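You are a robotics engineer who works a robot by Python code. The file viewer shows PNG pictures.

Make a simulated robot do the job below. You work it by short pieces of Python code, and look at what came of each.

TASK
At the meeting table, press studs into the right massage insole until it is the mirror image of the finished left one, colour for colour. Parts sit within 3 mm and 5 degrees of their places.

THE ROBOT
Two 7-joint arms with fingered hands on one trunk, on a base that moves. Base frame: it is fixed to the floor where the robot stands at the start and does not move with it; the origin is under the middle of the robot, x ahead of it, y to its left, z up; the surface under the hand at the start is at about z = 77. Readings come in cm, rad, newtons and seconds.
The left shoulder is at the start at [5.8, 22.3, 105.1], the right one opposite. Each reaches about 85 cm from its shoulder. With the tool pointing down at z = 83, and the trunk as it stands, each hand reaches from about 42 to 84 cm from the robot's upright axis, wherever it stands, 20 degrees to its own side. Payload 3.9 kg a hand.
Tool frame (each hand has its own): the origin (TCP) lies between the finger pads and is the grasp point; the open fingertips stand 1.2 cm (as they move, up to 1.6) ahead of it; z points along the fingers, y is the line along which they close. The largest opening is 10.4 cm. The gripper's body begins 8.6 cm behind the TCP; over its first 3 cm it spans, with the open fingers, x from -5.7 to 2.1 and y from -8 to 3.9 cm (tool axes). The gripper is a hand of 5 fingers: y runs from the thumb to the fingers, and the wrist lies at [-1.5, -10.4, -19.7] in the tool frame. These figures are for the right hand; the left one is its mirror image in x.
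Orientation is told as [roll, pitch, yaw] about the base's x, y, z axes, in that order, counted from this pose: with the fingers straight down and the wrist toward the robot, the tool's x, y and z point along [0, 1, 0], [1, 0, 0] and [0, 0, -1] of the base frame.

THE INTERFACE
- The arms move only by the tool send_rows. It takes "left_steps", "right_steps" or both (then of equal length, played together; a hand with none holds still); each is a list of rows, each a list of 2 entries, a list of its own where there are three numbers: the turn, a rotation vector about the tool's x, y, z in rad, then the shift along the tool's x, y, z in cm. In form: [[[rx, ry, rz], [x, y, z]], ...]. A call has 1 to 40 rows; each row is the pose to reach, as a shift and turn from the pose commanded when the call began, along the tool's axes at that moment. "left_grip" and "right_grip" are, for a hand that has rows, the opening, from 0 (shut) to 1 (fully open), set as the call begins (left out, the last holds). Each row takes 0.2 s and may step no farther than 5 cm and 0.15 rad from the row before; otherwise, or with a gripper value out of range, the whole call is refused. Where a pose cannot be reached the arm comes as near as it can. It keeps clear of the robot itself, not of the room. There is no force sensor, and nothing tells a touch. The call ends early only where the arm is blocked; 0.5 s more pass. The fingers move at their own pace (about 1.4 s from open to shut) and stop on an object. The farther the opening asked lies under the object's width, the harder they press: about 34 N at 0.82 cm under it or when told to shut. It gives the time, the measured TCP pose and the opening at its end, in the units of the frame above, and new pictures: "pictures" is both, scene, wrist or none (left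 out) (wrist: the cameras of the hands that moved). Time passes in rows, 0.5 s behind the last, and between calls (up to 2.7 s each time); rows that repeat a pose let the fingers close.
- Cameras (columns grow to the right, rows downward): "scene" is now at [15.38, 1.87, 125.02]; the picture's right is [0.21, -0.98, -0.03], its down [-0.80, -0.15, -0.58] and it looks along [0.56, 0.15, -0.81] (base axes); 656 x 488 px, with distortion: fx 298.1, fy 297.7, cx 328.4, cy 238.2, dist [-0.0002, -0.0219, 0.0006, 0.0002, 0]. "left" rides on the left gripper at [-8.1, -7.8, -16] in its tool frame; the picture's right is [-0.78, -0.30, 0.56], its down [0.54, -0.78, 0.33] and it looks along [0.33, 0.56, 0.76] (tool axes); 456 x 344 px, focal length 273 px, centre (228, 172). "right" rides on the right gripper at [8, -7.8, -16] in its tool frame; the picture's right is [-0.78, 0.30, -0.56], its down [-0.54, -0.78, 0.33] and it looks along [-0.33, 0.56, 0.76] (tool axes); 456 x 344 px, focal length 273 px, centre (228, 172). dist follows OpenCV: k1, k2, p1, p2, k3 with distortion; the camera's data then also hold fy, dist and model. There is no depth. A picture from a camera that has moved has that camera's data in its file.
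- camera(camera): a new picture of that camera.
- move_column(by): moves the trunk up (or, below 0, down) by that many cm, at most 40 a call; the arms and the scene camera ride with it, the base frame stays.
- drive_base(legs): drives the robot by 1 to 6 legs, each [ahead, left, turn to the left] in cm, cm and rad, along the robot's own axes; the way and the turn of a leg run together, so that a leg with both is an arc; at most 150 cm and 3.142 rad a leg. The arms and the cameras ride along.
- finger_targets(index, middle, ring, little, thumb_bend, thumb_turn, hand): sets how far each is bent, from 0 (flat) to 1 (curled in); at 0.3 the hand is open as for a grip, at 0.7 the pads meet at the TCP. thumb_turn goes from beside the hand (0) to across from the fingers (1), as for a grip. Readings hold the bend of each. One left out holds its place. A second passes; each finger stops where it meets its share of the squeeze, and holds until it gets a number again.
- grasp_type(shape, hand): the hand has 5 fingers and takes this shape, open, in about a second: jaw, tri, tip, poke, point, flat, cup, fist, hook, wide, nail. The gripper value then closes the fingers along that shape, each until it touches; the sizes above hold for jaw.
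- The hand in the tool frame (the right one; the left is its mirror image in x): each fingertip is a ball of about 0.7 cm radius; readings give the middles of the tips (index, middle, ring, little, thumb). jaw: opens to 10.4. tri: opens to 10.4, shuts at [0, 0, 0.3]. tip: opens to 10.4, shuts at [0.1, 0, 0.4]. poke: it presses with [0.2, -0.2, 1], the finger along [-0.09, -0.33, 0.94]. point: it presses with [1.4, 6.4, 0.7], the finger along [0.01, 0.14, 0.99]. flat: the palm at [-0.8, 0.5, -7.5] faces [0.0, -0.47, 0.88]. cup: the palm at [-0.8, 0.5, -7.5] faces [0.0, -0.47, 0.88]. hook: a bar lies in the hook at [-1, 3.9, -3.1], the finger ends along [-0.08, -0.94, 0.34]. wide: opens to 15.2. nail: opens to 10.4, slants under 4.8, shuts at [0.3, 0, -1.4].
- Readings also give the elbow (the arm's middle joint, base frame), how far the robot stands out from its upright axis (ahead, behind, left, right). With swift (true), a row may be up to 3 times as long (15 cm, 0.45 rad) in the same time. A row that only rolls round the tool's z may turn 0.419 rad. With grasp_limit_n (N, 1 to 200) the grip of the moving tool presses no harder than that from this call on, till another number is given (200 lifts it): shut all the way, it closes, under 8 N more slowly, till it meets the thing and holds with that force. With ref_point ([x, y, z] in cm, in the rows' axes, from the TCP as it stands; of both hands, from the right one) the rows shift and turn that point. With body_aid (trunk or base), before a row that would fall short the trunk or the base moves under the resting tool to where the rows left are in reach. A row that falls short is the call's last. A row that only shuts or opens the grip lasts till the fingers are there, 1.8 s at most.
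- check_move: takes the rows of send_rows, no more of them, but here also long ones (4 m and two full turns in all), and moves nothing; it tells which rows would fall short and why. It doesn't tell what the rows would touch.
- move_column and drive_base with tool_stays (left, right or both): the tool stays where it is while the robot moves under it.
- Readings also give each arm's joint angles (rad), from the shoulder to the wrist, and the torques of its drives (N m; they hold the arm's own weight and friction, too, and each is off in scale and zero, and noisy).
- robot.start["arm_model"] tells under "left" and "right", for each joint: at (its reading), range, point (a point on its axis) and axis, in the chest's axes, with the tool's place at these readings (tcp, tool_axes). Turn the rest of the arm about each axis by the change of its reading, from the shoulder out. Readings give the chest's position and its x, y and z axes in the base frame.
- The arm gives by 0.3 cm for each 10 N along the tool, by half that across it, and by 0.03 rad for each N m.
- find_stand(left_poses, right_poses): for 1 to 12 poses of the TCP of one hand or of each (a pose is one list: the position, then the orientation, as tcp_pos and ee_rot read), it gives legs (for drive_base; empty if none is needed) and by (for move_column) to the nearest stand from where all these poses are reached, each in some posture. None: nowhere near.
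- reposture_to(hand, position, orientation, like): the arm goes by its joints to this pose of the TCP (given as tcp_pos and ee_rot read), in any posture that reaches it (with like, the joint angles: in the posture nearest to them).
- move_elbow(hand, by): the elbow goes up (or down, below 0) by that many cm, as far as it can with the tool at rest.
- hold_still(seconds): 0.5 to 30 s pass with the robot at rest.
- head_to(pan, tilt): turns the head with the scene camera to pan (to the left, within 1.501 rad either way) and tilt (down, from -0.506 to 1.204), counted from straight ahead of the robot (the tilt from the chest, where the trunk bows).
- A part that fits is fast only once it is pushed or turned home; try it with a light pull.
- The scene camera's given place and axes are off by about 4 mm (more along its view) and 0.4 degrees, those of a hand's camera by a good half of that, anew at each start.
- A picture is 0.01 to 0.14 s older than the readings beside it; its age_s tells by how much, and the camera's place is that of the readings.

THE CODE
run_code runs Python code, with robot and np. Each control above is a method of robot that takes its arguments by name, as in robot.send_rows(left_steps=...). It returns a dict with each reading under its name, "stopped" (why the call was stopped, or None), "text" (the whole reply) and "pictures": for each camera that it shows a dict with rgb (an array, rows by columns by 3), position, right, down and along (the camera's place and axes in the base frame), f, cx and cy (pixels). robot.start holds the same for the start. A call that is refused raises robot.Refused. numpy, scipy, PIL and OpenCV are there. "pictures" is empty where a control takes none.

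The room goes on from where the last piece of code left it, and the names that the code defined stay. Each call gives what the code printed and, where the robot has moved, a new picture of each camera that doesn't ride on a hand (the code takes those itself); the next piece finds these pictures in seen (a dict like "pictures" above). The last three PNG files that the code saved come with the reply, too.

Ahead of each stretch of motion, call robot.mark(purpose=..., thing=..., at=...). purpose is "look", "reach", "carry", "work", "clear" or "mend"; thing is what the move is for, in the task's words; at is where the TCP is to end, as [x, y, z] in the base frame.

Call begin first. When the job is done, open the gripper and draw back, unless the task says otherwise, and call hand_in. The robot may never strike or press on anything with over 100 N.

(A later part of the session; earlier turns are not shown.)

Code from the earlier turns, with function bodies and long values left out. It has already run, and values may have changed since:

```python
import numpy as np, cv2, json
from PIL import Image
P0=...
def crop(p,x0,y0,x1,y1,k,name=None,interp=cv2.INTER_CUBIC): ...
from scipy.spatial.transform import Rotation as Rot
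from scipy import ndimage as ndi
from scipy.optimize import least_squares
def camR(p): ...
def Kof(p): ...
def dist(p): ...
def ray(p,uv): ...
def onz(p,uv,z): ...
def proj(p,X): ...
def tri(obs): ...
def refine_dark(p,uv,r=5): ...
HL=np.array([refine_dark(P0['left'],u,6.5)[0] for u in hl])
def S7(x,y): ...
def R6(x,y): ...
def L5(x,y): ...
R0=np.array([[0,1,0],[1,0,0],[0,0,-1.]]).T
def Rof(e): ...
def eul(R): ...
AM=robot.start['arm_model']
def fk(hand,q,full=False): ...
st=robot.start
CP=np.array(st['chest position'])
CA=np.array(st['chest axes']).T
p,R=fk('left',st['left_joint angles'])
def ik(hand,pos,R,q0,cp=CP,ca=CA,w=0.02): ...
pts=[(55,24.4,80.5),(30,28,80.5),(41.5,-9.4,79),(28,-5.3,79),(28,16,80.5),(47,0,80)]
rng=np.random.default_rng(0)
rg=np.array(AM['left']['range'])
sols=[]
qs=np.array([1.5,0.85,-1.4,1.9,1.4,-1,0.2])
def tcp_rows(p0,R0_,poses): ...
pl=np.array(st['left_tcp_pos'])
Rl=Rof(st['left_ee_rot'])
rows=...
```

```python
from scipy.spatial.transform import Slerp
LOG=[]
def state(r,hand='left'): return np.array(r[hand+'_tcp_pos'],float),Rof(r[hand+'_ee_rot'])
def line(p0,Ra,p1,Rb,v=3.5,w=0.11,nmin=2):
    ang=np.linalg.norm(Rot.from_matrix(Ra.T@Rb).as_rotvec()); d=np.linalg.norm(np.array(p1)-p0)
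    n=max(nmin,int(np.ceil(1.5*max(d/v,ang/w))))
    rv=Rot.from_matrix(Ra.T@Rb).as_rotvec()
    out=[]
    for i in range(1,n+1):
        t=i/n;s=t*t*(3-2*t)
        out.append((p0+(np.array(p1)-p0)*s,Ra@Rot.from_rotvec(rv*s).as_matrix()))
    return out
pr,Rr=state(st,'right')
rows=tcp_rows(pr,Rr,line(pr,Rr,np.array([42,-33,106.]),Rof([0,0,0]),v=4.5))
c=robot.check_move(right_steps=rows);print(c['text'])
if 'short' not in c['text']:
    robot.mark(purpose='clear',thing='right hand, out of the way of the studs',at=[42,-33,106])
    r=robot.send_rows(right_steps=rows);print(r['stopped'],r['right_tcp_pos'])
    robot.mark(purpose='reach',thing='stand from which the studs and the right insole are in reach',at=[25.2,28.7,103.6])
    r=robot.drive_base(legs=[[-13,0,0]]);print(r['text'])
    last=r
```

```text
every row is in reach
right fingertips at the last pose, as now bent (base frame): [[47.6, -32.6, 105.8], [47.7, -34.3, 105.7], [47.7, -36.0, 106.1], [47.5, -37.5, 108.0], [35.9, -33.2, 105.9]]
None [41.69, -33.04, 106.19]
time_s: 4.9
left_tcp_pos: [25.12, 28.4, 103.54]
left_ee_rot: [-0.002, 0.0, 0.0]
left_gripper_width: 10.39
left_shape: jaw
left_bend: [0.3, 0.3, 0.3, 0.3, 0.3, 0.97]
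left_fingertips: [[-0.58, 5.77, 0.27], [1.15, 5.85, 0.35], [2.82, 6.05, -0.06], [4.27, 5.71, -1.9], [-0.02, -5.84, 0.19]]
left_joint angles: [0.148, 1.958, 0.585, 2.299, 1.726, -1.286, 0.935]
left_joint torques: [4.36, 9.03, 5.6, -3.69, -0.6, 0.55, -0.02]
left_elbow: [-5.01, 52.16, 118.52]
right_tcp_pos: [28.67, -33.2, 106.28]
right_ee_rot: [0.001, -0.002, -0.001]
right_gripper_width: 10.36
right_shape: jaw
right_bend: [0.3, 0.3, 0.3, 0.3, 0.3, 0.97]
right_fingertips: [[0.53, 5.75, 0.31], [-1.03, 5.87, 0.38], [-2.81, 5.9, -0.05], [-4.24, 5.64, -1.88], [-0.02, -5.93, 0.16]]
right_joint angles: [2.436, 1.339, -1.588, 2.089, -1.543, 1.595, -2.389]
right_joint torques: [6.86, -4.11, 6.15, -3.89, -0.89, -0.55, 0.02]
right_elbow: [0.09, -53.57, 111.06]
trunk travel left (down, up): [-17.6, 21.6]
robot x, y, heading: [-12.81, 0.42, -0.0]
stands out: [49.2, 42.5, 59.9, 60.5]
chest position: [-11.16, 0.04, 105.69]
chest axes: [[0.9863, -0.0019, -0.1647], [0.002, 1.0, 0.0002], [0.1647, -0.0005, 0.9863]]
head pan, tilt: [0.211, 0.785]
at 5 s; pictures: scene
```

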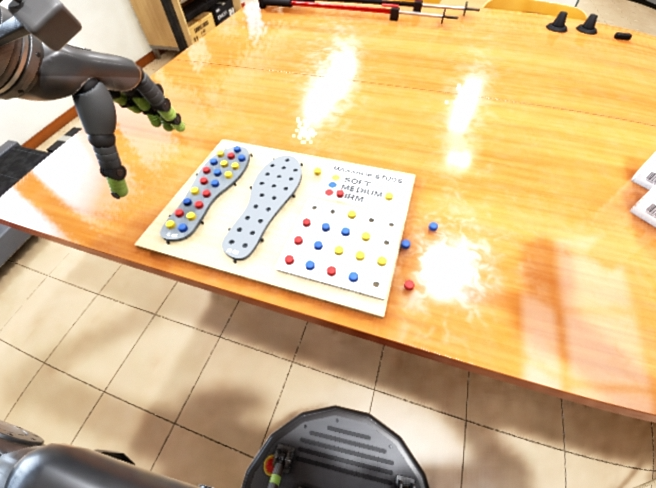

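```python
P1={'scene':seen['scene'],'left':robot.camera(camera='left')['pictures']['left']}
YAW=-0.9
CP1=np.array(last['chest position']);CA1=np.array(last['chest axes']).T
tgt=np.array([37.1,15.0,89.0])
q,e,mg=ik('left',tgt,Rof([0,0,YAW]),qs,cp=CP1,ca=CA1);print(q.round(2),e,mg.round(2),CP1+CA1@fk('left',q,True)[2][3])
for a in (1.5,1.7,1.9):
    pass
Image.fromarray(P1['left']['rgb']).resize((912,688),Image.BICUBIC).save('l0.png')
robot.mark(purpose='reach',thing='red stud in the rack',at=[37.1,15.0,80.5])
r=robot.grasp_type(shape='tip',hand='left');print(r['left_fingertips'],r['left_bend'],r['left_gripper_width'])
r=robot.reposture_to(hand='left',position=tgt.tolist(),orientation=[0,0,YAW],like=[1.7,0.9,-1.55,float(q[3]),1.4,-0.95,0.2]);print(r['text'])
last=r
p=robot.camera(camera='left')['pictures']['left'];P2={'left':p}
crop(p,0,0,456,344,3,'l.png');
```

```text
[ 1.57  0.94 -1.24  1.93  1.5  -1.14  0.08] 3.3072116223815116e-05 [1.4  1.34 1.33 0.58 1.37 0.86 2.92] [ 13.54320652  47.44197329 102.26816997]
[[-0.06, 5.78, 0.25], [0.85, -0.34, -4.21], [2.48, -0.74, -4.9], [3.71, -0.84, -5.47], [-0.02, -5.84, 0.19]] [0.31, 0.9, 0.92, 0.92, 0.33, 0.97] 9.79
time_s: 10.4
left_tcp_pos: [37.15, 14.91, 89.05]
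left_ee_rot: [-0.004, 0.0, -0.899]
left_gripper_width: 9.78
left_shape: tip
left_bend: [0.31, 0.93, 0.95, 0.96, 0.3, 0.97]
left_fingertips: [[-0.06, 5.78, 0.25], [0.89, -0.4, -4.69], [2.56, -0.71, -5.49], [3.67, -0.77, -6.22], [-0.04, -5.99, 0.16]]
left_joint angles: [1.703, 0.963, -1.414, 1.939, 1.55, -1.054, 0.089]
left_joint torques: [12.59, 0.55, 7.9, -0.18, 0.05, 0.71, -0.09]
left_elbow: [13.5, 48.18, 105.12]
right_tcp_pos: [29.0, -33.32, 106.14]
right_ee_rot: [0.001, 0.0, -0.001]
right_gripper_width: 10.36
right_shape: jaw
right_bend: [0.3, 0.3, 0.3, 0.3, 0.3, 0.97]
right_fingertips: [[0.53, 5.75, 0.31], [-1.03, 5.87, 0.38], [-2.81, 5.9, -0.05], [-4.24, 5.64, -1.88], [-0.02, -5.93, 0.16]]
right_joint angles: [2.426, 1.34, -1.58, 2.091, -1.546, 1.595, -2.389]
right_joint torques: [7.47, -4.48, 6.6, -3.87, -0.85, -0.47, 0.04]
right_elbow: [0.09, -53.57, 111.06]
trunk travel left (down, up): [-17.6, 21.6]
robot x, y, heading: [-12.8, 0.42, -0.0]
stands out: [56.2, 42.3, 55.0, 60.5]
chest position: [-10.9, 0.07, 105.84]
chest axes: [[0.9862, -0.0019, -0.1655], [0.002, 1.0, 0.0005], [0.1655, -0.0008, 0.9862]]
head pan, tilt: [0.211, 0.785]
at 10 s; pictures: scene, l0.png, l.png
```

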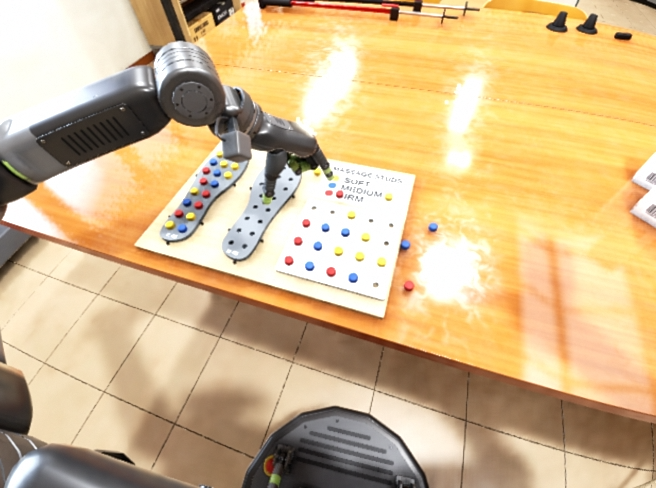

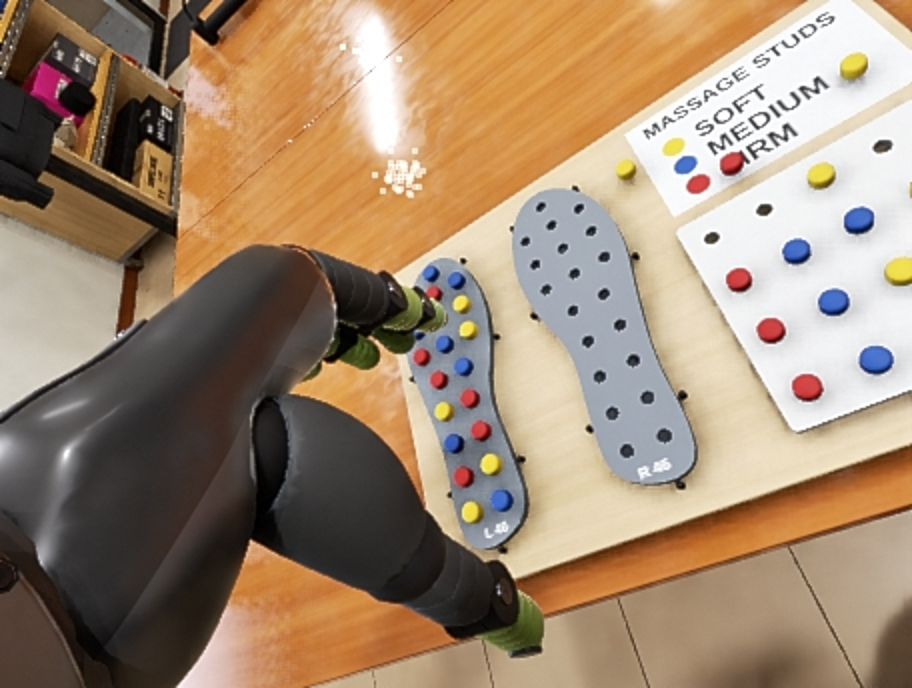

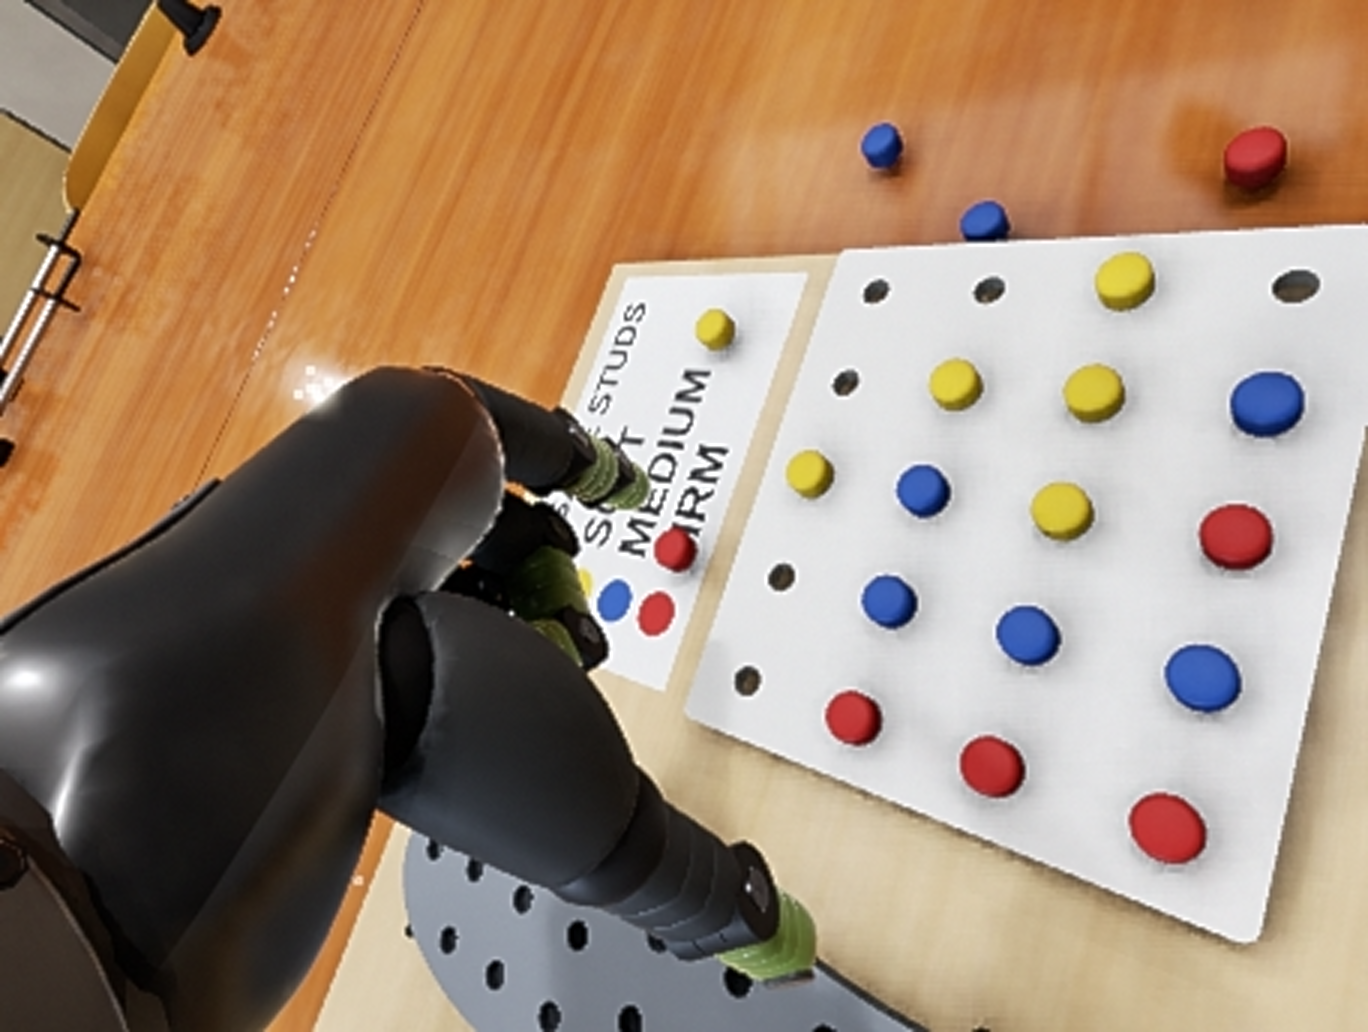

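```python
P2['scene']=seen['scene']
p=P2['left']
a=crop(p,270,25,440,115,8); b=crop(p,240,205,410,295,8)
Image.fromarray(np.vstack([a,b])).save('a.png')
a=crop(p,170,95,260,215,8); b=crop(p,210,224,300,344,8)
Image.fromarray(np.hstack([a,b])).save('b.png')
for k in range(3):
    r=robot.camera(camera='left')['pictures']['left']; print(r['position'],r['along'],np.abs(r['rgb'].astype(int)-p['rgb']).mean())
```

```text
[ 26.09  16.04 104.98] [ 0.6045 -0.2289 -0.763 ] 5.116155820753434
[ 26.09  16.04 104.98] [ 0.6045 -0.2289 -0.763 ] 1.0970330987352102
[ 26.09  16.04 104.98] [ 0.6045 -0.2289 -0.763 ] 1.0516285869713042
at 12 s; pictures: a.png, b.png
```

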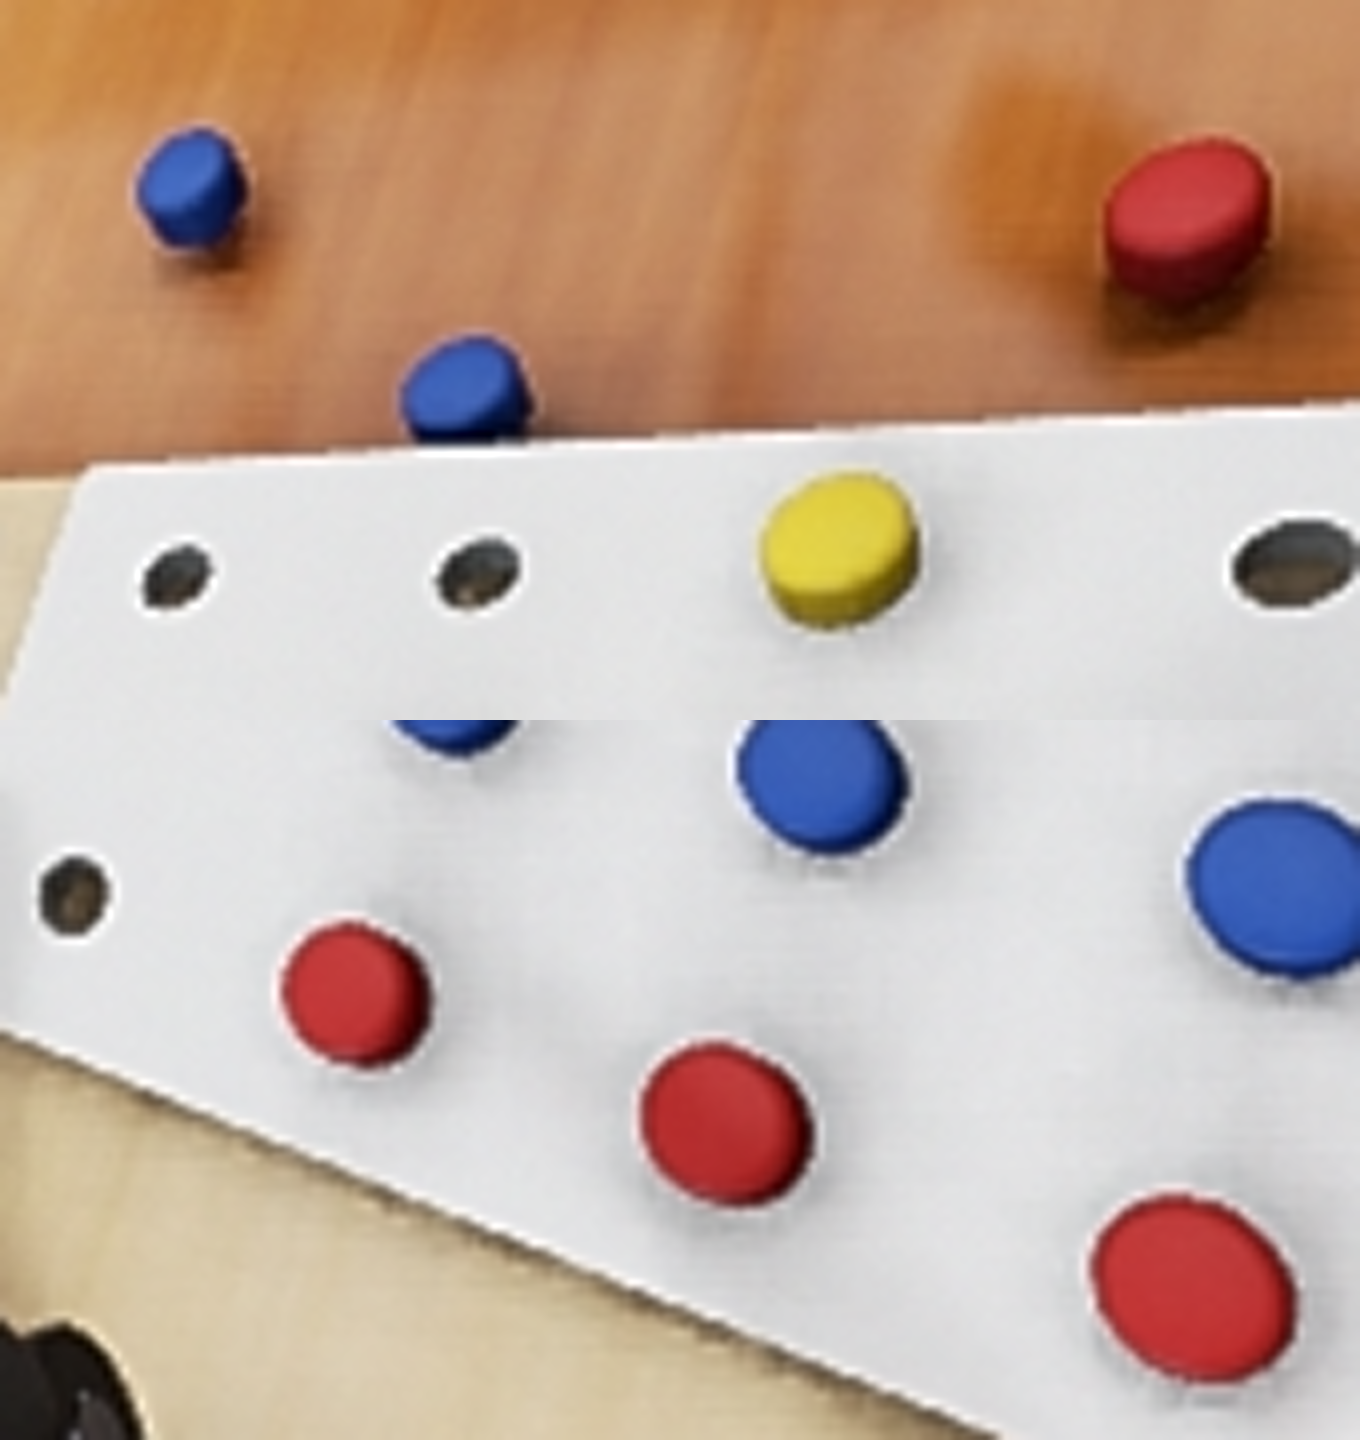

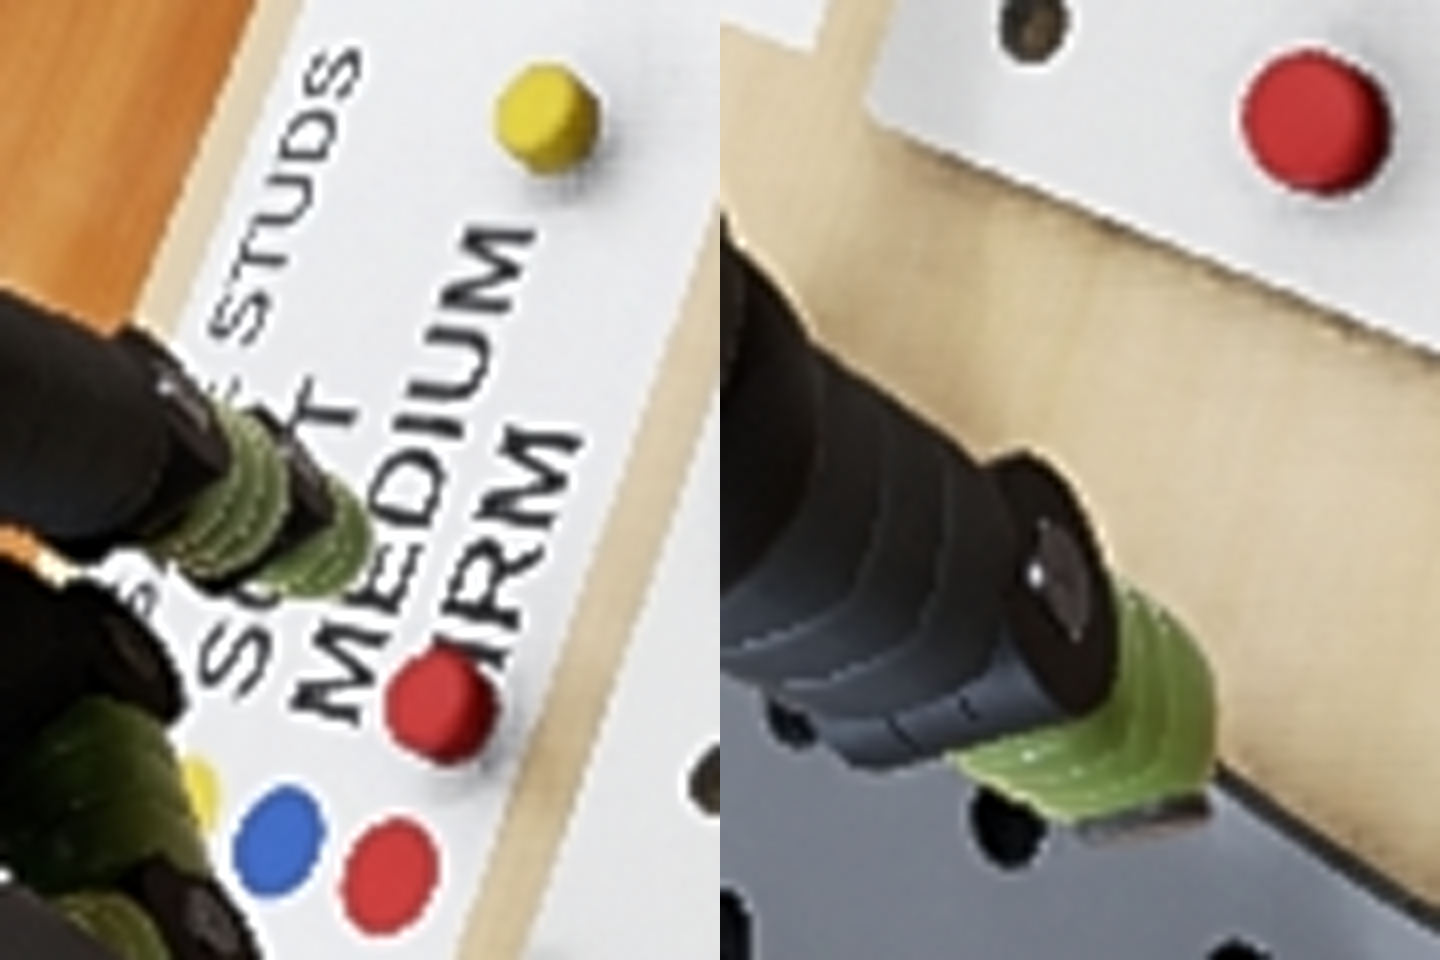

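```python
NA=32
ANG=np.arange(NA)*2*np.pi/NA; DIRS=np.c_[np.cos(ANG),np.sin(ANG)]
TH=np.arange(48)*2*np.pi/48; CIR=np.c_[np.cos(TH),np.sin(TH),0*TH]
def fproj(cam,X):
    # cam=(R,pos,f,fy,cx,cy,dist)
    R,pos,f,fy,cx,cy,d=cam
    c=(X-pos)@R.T; x=c[...,0]/c[...,2];y=c[...,1]/c[...,2]
    if d is not None:
        r2=x*x+y*y;k=1+d[0]*r2+d[1]*r2*r2
        x,y=x*k+2*d[2]*x*y+d[3]*(r2+2*x*x),y*k+d[2]*(r2+2*y*y)+2*d[3]*x*y
    return np.stack([f*x+cx,fy*y+cy],-1)
def mkcam(p,R=None,pos=None):
    return (camR(p) if R is None else R,np.array(p['position'],float) if pos is None else pos,p['f'],p.get('fy',p['f']),p['cx'],p['cy'],np.array(p['dist']) if 'dist' in p else None)
def head_pts(r,h,rho=0.12):
    # origin at the top centre
    k=rho*(1-0.7071)
    return np.vstack([CIR*(r-rho),CIR*(r-k)+[0,0,-k],CIR*r+[0,0,-rho],CIR*r+[0,0,-h+0.03]])
def support(uv):
    s=uv@DIRS.T; i=s.argmax(-2); return s.max(-2),i
def sample(img,xy):
    return np.stack([ndi.map_coordinates(img[...,c],[xy[...,1],xy[...,0]],order=1,mode='nearest') for c in range(3)],-1)
def classify(c):
    r,g,b=c[...,0]+4,c[...,1]+4,c[...,2]+4
    return dict(B=(b>1.45*r)&(b>1.15*g),R=(r>1.9*g)&(r>1.9*b)&(g<1.35*b+6),Y=(g>1.6*b)&(g>0.74*r)&(r>0.95*g),K=(np.maximum(np.maximum(r,g),b)<135))
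TT=np.arange(-6,6.01,0.25)
def edges(img,uv,kind,rng=2.5):
    # uv: projected model points. returns the measured support in each direction and a validity flag
    h,i=support(uv); P=uv[i]
    xy=P[:,None,:]+TT[None,:,None]*DIRS[:,None,:]
    c=sample(img,xy); ins=classify(c)[kind]
    out=np.zeros(NA);ok=np.zeros(NA,bool);H,W=img.shape[:2]
    for a in range(NA):
        if not(3<P[a,0]<W-4 and 3<P[a,1]<H-4): continue
        k=np.where(ins[a,:-1]&~ins[a,1:])[0]; k=k[np.abs(TT[k])<=rng]
        if len(k)==0: continue
        k=k[np.abs(TT[k]).argmin()]
        if k<6 or k+8>=len(TT): continue
        ci=c[a,k-5:k-2].mean(0);co=c[a,k+6:k+9].mean(0)
        if not ins[a,k-4] or ins[a,k+7]: continue
        green=co[1]>co[0]*1.02 and co[1]>1.25*co[2]
        if green or (co.max()<70 and kind!='K'): continue
        d=co-ci
        if d@d<35**2: continue
        s=(c[a,k-4:k+8]-ci)@d/(d@d)
        j=np.where((s[:-1]<0.5)&(s[1:]>=0.5))[0]
        if len(j)==0: continue
        j=j[0]; out[a]=h[a]+TT[k-4+j]+0.25*(0.5-s[j])/(s[j+1]-s[j]); ok[a]=True
    return out,ok
# first map
rackcol=['..Y..','RBBY.','RBYYY','RBRB.']
ro=np.array([41.55,14.55]);ru=np.array([-0.42,-3.97]);rv=np.array([-4.47,0.47])
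OBJ={}
for i in range(4):
    for j in range(5):
        xy=ro+ru*j+rv*i;c=rackcol[i][j]
        OBJ['k%d'%(i*5+j)]=dict(kind='K' if c=='.' else c,grp='rh' if c=='.' else 'rs',p=np.r_[xy,79.5 if c=='.' else 80.2])
for i in range(20):
    OBJ['h%d'%i]=dict(kind='K',grp='ih',p=onz(P0['left'],HL[i],79.3)[0])
for n,c,pp,g in [('Y1','Y',(52,16.3,80),'bs'),('R1','R',(46.06,10.08,80),'bs'),('Y2','Y',(47,-.1,80),'bs'),('B1','B',(41.6,-9.4,78.6),'ts'),('B2','B',(36.5,-4.4,78.6),'ts'),('R2','R',(28,-5.3,78.6),'ts')]:
    OBJ[n]=dict(kind=c,grp=g,p=np.array(pp,float))
LEFTCOL='B'+'YRB'+'BYY'+'RBY'+'RB'+'YR'+'BR'+'RY'+'YB'
ls=[(542,137),(464,158),(511,170),(559,182),(432,198),(478,208),(526,220),(397,240),(444,253),(493,264),(381,295),(432,309),(336,344),(389,360),(299,401),(351,416),(260,459),(311,476),(214,517),(269,536)]
for i,(x,y) in enumerate(ls):
    OBJ['l%d'%i]=dict(kind=LEFTCOL[i],grp='ls',p=onz(P0['scene'],((x+.5)/4-.5+80,(y+.5)/4-.5+150),80.0)[0])
GEO=dict(r=0.8,h=0.7,ri=0.5,rr=0.52)
def shape(o,G=None):
    G=G or GEO
    if o['kind']=='K': return CIR*(G['ri'] if o['grp']=='ih' else G['rr'])
    return head_pts(G['r'],G['h'])
def overlay(p,cam,k=3,objs=None,name='a.png',box=None):
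    im=cv2.resize(p['rgb'],None,fx=k,fy=k,interpolation=cv2.INTER_CUBIC).copy()
    for n,o in (objs or OBJ).items():
        X=o['p']+shape(o)
        if ((X-cam[1])@cam[0][2]).min()<3: continue
        uv=(fproj(cam,X)+.5)*k-.5
        if np.abs(uv).max()>1e4: continue
        cv2.polylines(im,[np.round(cv2.convexHull(uv.astype(np.float32))*16).astype(np.int32)],True,(0,255,255) if o['kind']!='K' else (255,0,255),1,cv2.LINE_AA,4)
    if box: im=im[box[1]*k:box[3]*k,box[0]*k:box[2]*k]
    if name: Image.fromarray(im).save(name)
    return im
overlay(P2['left'],mkcam(P2['left']));overlay(P1['left'],mkcam(P1['left']),name='b.png');overlay(P0['scene'],mkcam(P0['scene']),4,name='c.png',box=(80,150,460,420));
```

```text
at 12 s; pictures: a.png, b.png, c.png
```

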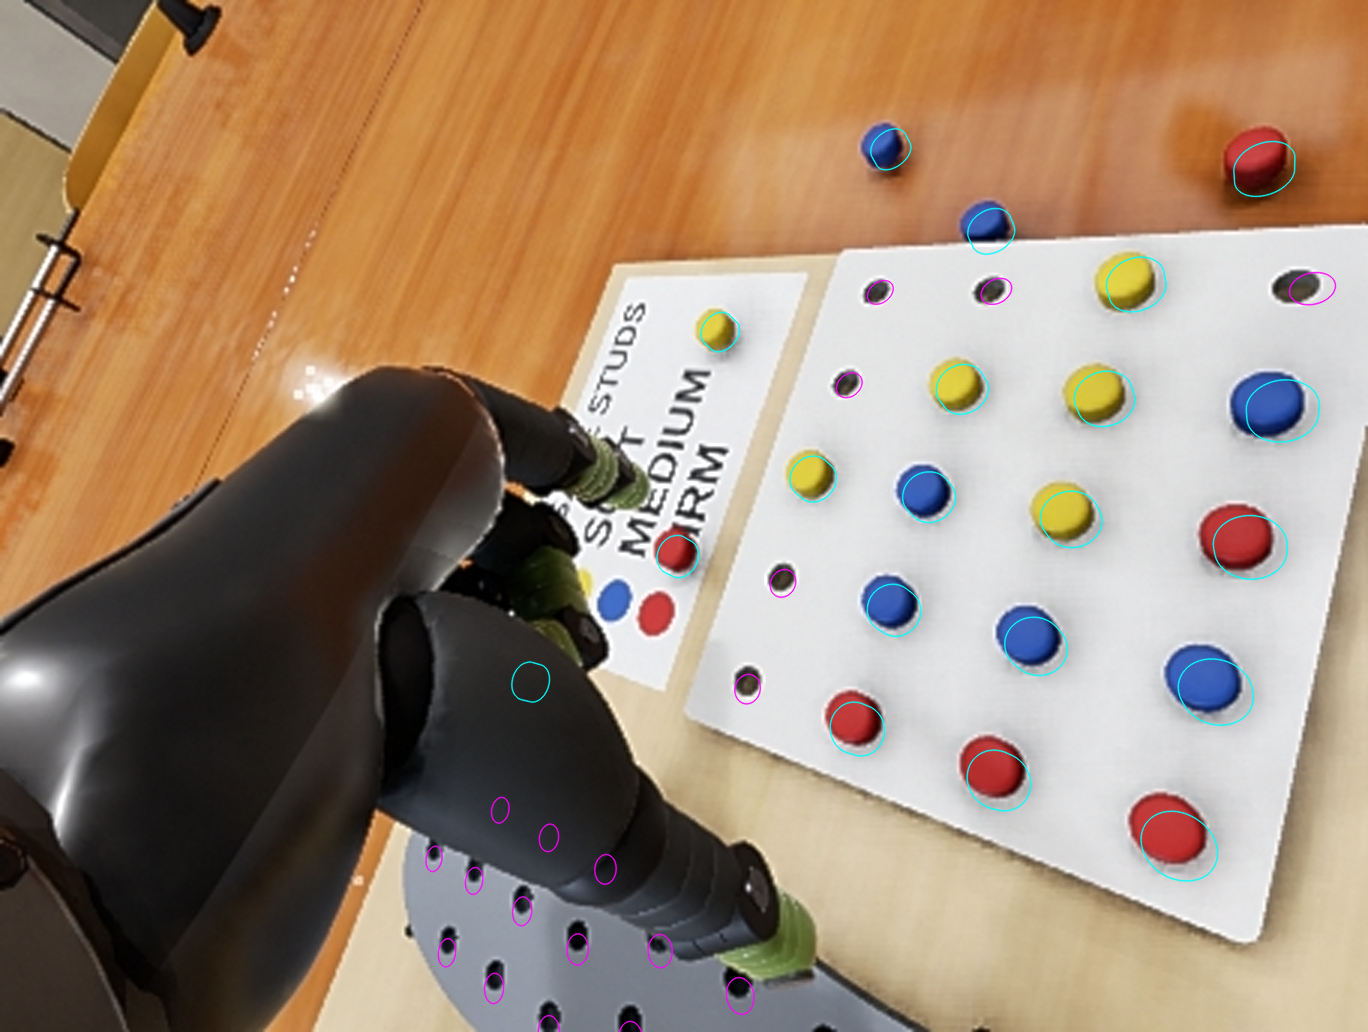

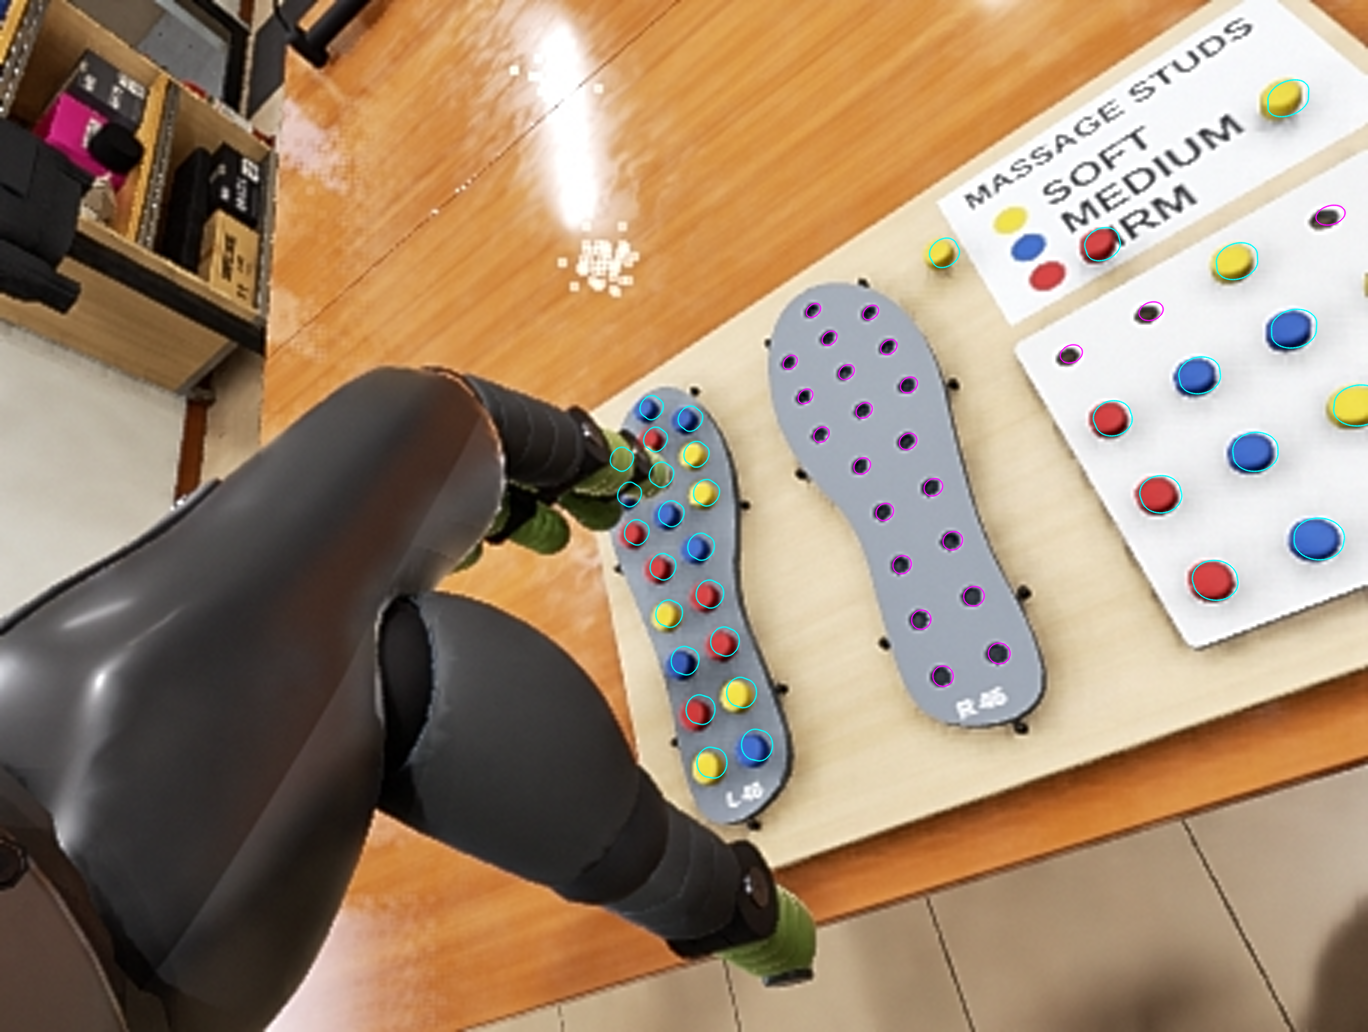

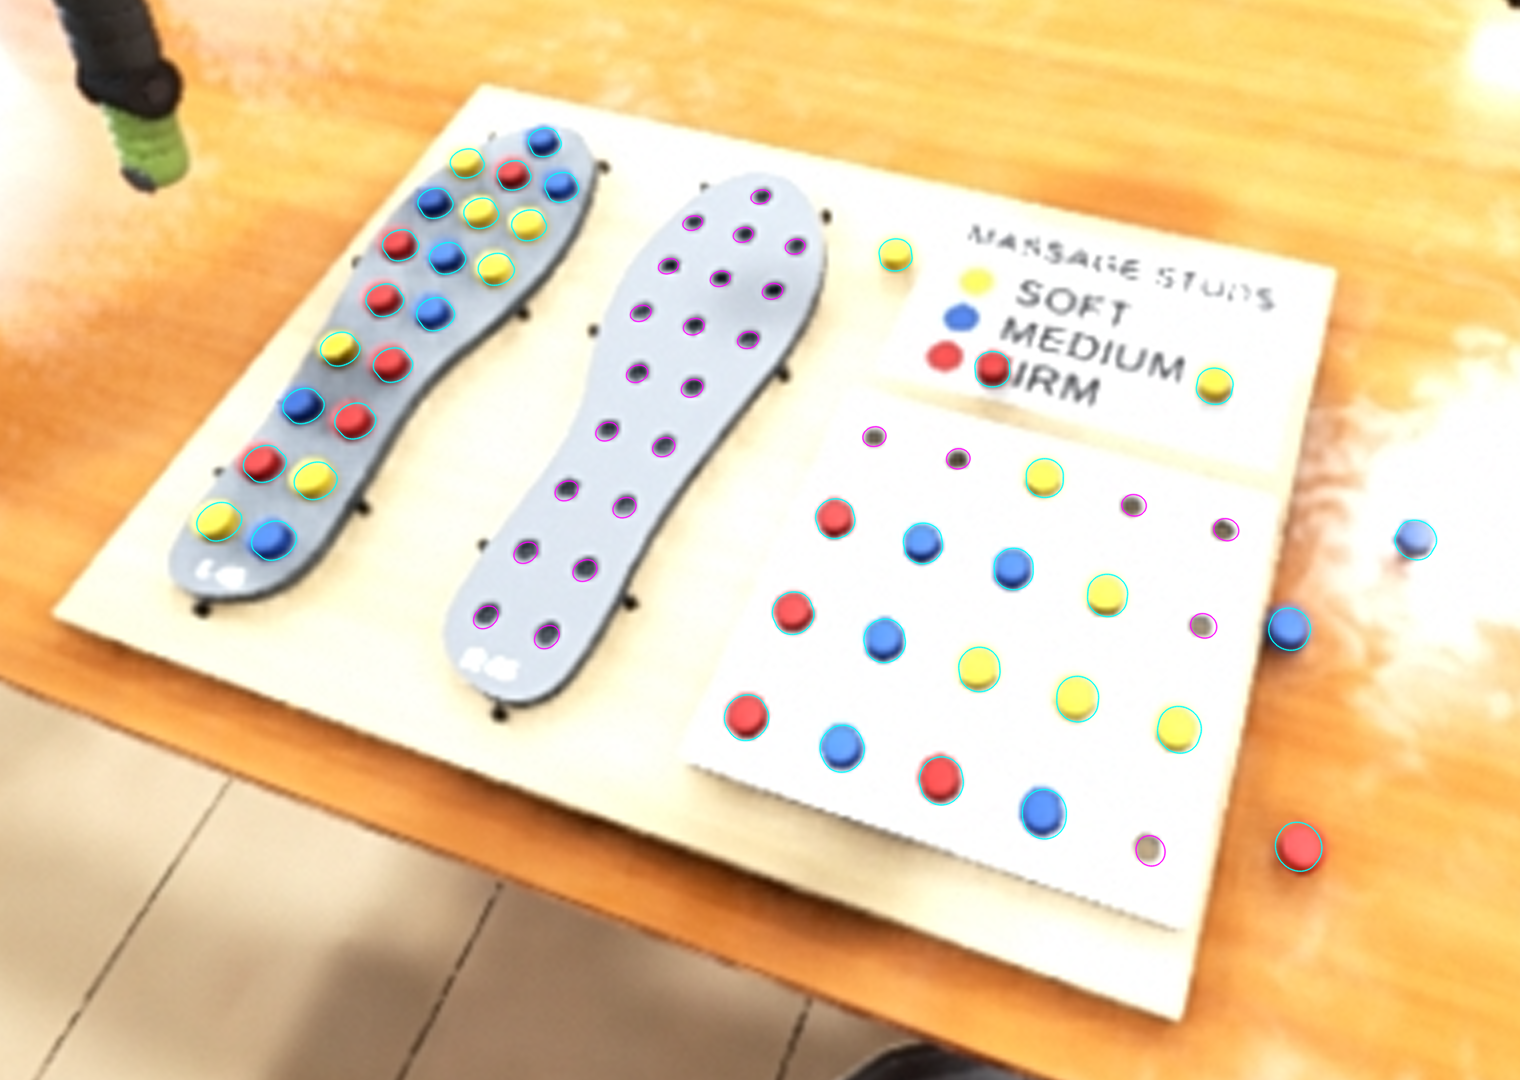

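```python
from scipy.sparse import lil_matrix
GEO=dict(r=0.75,h=0.65,ri=0.42,rr=0.45)
def blobs(img):
    out=[]
    cl=classify(img)
    for k,m in cl.items():
        if k=='K': m=m&~cl['B']&~cl['R']&(img.max(2)-img.min(2)<45)&(img.max(2)<115)
        m=ndi.binary_opening(m,np.ones((2,2)))
        lab,n=ndi.label(m)
        for i,sl in enumerate(ndi.find_objects(lab)):
            mm=lab[sl]==i+1;a=mm.sum()
            if a<8 or a>2500: continue
            yy,xx=np.nonzero(mm); out.append((k,xx.mean()+sl[1].start,yy.mean()+sl[0].start,a))
    return out
def applyd(R,pos,d): # d in the camera frame: rotvec, shift
    return Rot.from_rotvec(d[:3]).as_matrix().T@R,pos+R.T@d[3:]
MOUNT=dict(left=np.zeros(6),scene=np.zeros(6),right=np.zeros(6))
def newview(p,camname,objs=None):
    v=dict(p=p,cn=camname,img=p['rgb'].astype(float),d=MOUNT[camname].copy(),objs=objs if objs is not None else dict(OBJ))
    return v
def vcam(v,d=None):
    R,pos=applyd(camR(v['p']),np.array(v['p']['position'],float),v['d'] if d is None else d)
    return mkcam(v['p'],R,pos)
def coarse(v,tol=8):
    bl=blobs(v['img'])
    for it,t in enumerate((tol,tol*0.6,2.5)):
        cam=vcam(v);X=[];U=[]
        for n,o in v['objs'].items():
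            c=o['p']-[0,0,0 if o['kind']=='K' else GEO['h']/2+0.02]
            if (c-cam[1])@cam[0][2]<3: continue
            u=fproj(cam,c); area=cv2.contourArea(cv2.convexHull(fproj(cam,o['p']+shape(o)).astype(np.float32)))
            cand=[(np.hypot(b[1]-u[0],b[2]-u[1]),b) for b in bl if b[0]==o['kind'] and 0.5*area<b[3]<1.5*area]
            if cand:
                dd,b=min(cand,key=lambda z:z[0])
                if dd<t: X.append(c);U.append(b[1:3])
        if len(X)<2: return 0
        X=np.array(X);U=np.array(U)
        f=lambda d:np.r_[(fproj(vcam(v,d),X)-U).ravel()/0.7,(d-MOUNT[v['cn']])/np.array([.005]*3+[.25]*3)]
        v['d']=least_squares(f,v['d'],loss='soft_l1').x
    return len(X)
def measure(v,rng=2.0,minok=12):
    cam=vcam(v);obs=[];H,W=v['img'].shape[:2]
    for n,o in v['objs'].items():
        if (o['p']-cam[1])@cam[0][2]<3: continue
        uv=fproj(cam,o['p']+shape(o));c=uv.mean(0)
        if not(0<c[0]<W and 0<c[1]<H): continue
        m,ok=edges(v['img'],uv,o['kind'],rng)
        if ok.sum()>=minok:
            h,i=support(uv); obs.append((n,np.where(ok)[0],i[ok],m[ok]))
    v['obs']=obs; return obs
VIEWS=[newview(P0['scene'],'scene'),newview(P0['left'],'left'),newview(P0['right'],'right'),newview(P1['scene'],'scene'),newview(P1['left'],'left'),newview(P2['left'],'left')]
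for v in VIEWS: print(v['cn'],coarse(v),v['d'].round(3),len(measure(v)))
BIAS={}
def bundle(views,iters=3,rng=2.0,verbose=True):
    global GEO
    for it in range(iters):
        for v in views: measure(v,rng)
        objs={}
        for v in views:
            for ob in v['obs']: o=v['objs'][ob[0]]; objs[id(o)]=o
        olist=list(objs.values());oi={id(o):k for k,o in enumerate(olist)}
        grps=sorted({o['grp'] for o in olist});gi={g:k for k,g in enumerate(grps)}
        cams=['left','scene','right'];kinds='BRYK'
        nv=len(views);no=len(olist)
        i_m=6*nv;i_o=i_m+18;i_g=i_o+2*no;i_G=i_g+len(grps);i_b=i_G+4
        x0=np.r_[np.concatenate([v['d'] for v in views]),np.concatenate([MOUNT[c] for c in cams]),np.concatenate([o['p'][:2] for o in olist]),
                 [np.mean([o['p'][2] for o in olist if o['grp']==g]) for g in grps],[GEO[k] for k in('r','h','ri','rr')],[BIAS.get((c,k),0) for c in cams for k in kinds]]
        pre=[]
        for v in views:
            A=[];I=[];M=[];O=[];T=[];K=[]
            for n,a,i,m in v['obs']:
                o=v['objs'][n];A+=list(a);M+=list(m);O+=[oi[id(o)]]*len(a);K+=[kinds.index(o['kind'])]*len(a)
                I+=list(i+(0 if o['kind']!='K' else 192 if o['grp']=='ih' else 240))
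            pre.append(tuple(np.array(z) for z in(A,I,M,O,K)))
        og=np.array([gi[o['grp']] for o in olist])
        sig=dict(left=0.6,scene=1.2,right=1.2)
        def f(x):
            G=x[i_G:i_b];S=np.vstack([head_pts(G[0],G[1]),CIR*G[2],CIR*G[3]])
            Pp=np.c_[x[i_o:i_g].reshape(-1,2),x[i_g:i_G][og]];res=[];pri=[]
            for k,v in enumerate(views):
                A,I,M,O,K=pre[k];ci=cams.index(v['cn'])
                uv=fproj(vcam(v,x[6*k:6*k+6]),Pp[O]+S[I])
                e=((uv*DIRS[A]).sum(1)+x[i_b+4*ci+K]-M)
                e=np.sign(e)*np.sqrt(2*0.3**2*(np.sqrt(1+(e/0.3)**2)-1))
                res.append(e/sig[v['cn']])
                pri.append((x[6*k:6*k+6]-x[i_m+6*ci:i_m+6*ci+6])/np.array([.002]*3+[.1]*3))
            pri.append(x[i_m:i_o]/np.array([.003]*3+[.2]*3+[.005]*3+[.4]*3+[.003]*3+[.2]*3))
            pri.append(x[i_b:]/0.25)
            return np.concatenate(res+pri)
        x=x0.copy()
        for g in range(5):
            r0=f(x);J=np.empty((len(r0),len(x)))
            for j in range(len(x)):
                dx=np.zeros(len(x));dx[j]=1e-5;J[:,j]=(f(x+dx)-r0)/1e-5
            H=J.T@J+1e-6*np.eye(len(x));x=x-np.linalg.solve(H,J.T@r0)*0.9
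        sd=np.sqrt(np.diag(np.linalg.inv(H)))
        for k,v in enumerate(views): v['d']=x[6*k:6*k+6].copy()
        for k,c in enumerate(cams):
            MOUNT[c]=x[i_m+6*k:i_m+6*k+6].copy()
            for j,kk in enumerate(kinds): BIAS[(c,kk)]=x[i_b+4*k+j]
        for k,o in enumerate(olist): o['p']=np.r_[x[i_o+2*k:i_o+2*k+2],x[i_g+og[k]]]
        GEO=dict(zip(('r','h','ri','rr'),x[i_G:i_b]))
        if verbose and it==iters-1:
            print('rms',np.sqrt((f(x)**2).mean()).round(3),{g:(x[i_g+k].round(3),sd[i_g+k].round(2)) for g,k in gi.items()},{k:round(z,3) for k,z in GEO.items()},sd[i_G:i_b].round(3))
            print({c:m.round(4) for c,m in MOUNT.items()},sd[i_m:i_m+6].round(3));print(x[i_b:].round(2))
            for v in views: print(v['cn'],len(v['obs']),(v['d']-MOUNT[v['cn']]).round(3))
import time;t=time.time()
bundle(VIEWS,3);print(time.time()-t)
overlay(P2['left'],vcam(VIEWS[5]));overlay(P0['left'],vcam(VIEWS[1]),5,name='b.png',box=(200,100,456,344));
for n,o in OBJ.items(): print(n,o['kind'],o['p'].round(2),end='; ')
```

```text
scene 52 [-0.     0.002 -0.001 -0.101  0.003 -0.048] 64
left 38 [ 0.006  0.003  0.004 -0.029  0.085  0.008] 43
right 11 [-0.001  0.001  0.005 -0.013 -0.125  0.082] 13
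scene 44 [ 0.001  0.002 -0.002 -0.094 -0.04   0.03 ] 62
left 47 [ 0.004  0.006  0.002 -0.104 -0.005  0.068] 52
left 30 [-0.001  0.003  0.003 -0.064  0.153 -0.472] 33
rms 0.222 {'bs': (np.float64(79.713), np.float64(0.27)), 'ih': (np.float64(79.24), np.float64(0.27)), 'ls': (np.float64(80.064), np.float64(0.27)), 'rh': (np.float64(79.105), np.float64(0.27)), 'rs': (np.float64(79.949), np.float64(0.26)), 'ts': (np.float64(78.536), np.float64(0.27))} {'r': np.float64(0.825), 'h': np.float64(0.871), 'ri': np.float64(0.53), 'rr': np.float64(0.558)} [0.007 0.02  0.01  0.009]
{'left': array([ 0.0017,  0.0016,  0.0005,  0.263 ,  0.0206, -0.1431]), 'scene': array([-2.400e-03,  1.000e-04, -3.800e-03,  3.039e-01,  2.790e-02,
       -3.335e-01]), 'right': array([-0.0007,  0.0025,  0.0012,  0.1096, -0.0387,  0.1261])} [0.002 0.002 0.002 0.125 0.121 0.137]
[ 0.03 -0.11 -0.   -0.25 -0.16 -0.42 -0.35 -0.41 -0.29 -0.22 -0.16 -0.46]
scene 64 [-0.    -0.    -0.001  0.013 -0.003 -0.004]
left 43 [ 0.     0.001 -0.    -0.014 -0.042  0.032]
right 13 [-0.     0.001  0.001  0.027 -0.01   0.032]
scene 62 [-0.     0.    -0.     0.006  0.005 -0.017]
left 52 [ 0.001  0.002 -0.001  0.063 -0.002  0.077]
left 35 [-0.    -0.002  0.001  0.017  0.05  -0.145]
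9.094966650009155
k0 K [41.52 14.28 79.1 ]; k1 K [41.11 10.3  79.1 ]; k2 Y [40.69  6.31 79.95]; k3 K [40.29  2.33 79.1 ]; k4 K [39.88 -1.66 79.1 ]; k5 R [37.04 14.74 79.95]; k6 B [36.64 10.75 79.95]; k7 B [36.22  6.77 79.95]; k8 Y [35.8   2.79 79.95]; k9 K [35.4  -1.18 79.1 ]; k10 R [32.56 15.2  79.95]; k11 B [32.15 11.22 79.95]; k12 Y [31.73  7.24 79.95]; k13 Y [31.32  3.26 79.95]; k14 Y [30.91 -0.73 79.95]; k15 R [28.07 15.67 79.95]; k16 B [27.66 11.69 79.95]; k17 R [27.26  7.71 79.95]; k18 B [26.85  3.73 79.95]; k19 K [26.44 -0.25 79.1 ]; h0 K [54.78 24.08 79.24]; h1 K [52.37 27.   79.24]; h2 K [52.08 24.11 79.24]; h3 K [51.78 21.23 79.24]; h4 K [49.37 27.2  79.24]; h5 K [49.07 24.32 79.24]; h6 K [48.8  21.45 79.24]; h7 K [46.28 27.46 79.24]; h8 K [45.99 24.58 79.24]; h9 K [45.68 21.7  79.24]; h10 K [42.84 26.26 79.24]; h11 K [42.54 23.38 79.24]; h12 K [39.54 26.41 79.24]; h13 K [39.24 23.54 79.24]; h14 K [36.29 26.98 79.24]; h15 K [35.99 24.1  79.24]; h16 K [33.12 27.48 79.24]; h17 K [32.83 24.61 79.24]; h18 K [30.05 27.85 79.24]; h19 K [29.74 24.96 79.24]; Y1 Y [52.14 16.09 79.71]; R1 R [46.2   9.75 79.71]; Y2 Y [47.23 -0.49 79.71]; B1 B [41.76 -9.88 78.54]; B2 B [36.44 -4.79 78.54]; R2 R [27.87 -5.95 78.54]; l0 B [56.21 37.27 80.06]; l1 Y [53.78 40.65 80.06]; l2 R [53.51 37.77 80.06]; l3 B [53.23 34.92 80.06]; l4 B [50.86 41.09 80.06]; l5 Y [50.54 38.23 80.06]; l6 Y [50.26 35.33 80.06]; l7 R [47.76 41.43 80.06]; l8 B [47.48 38.6  80.06]; l9 Y [47.17 35.71 80.06]; l10 R [44.32 40.43 80.06]; l11 B [44.07 37.59 80.06]; l12 Y [41.07 40.98 80.06]; l13 R [40.77 38.07 80.06]; l14 B [37.77 41.12 80.06]; l15 R [37.45 38.18 80.06]; l16 R [34.55 41.21 80.06]; l17 Y [34.26 38.37 80.06]; l18 Y [31.46 41.51 80.06]; l19 B [31.19 38.65 80.06];
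at 12 s; pictures: a.png, b.png
```

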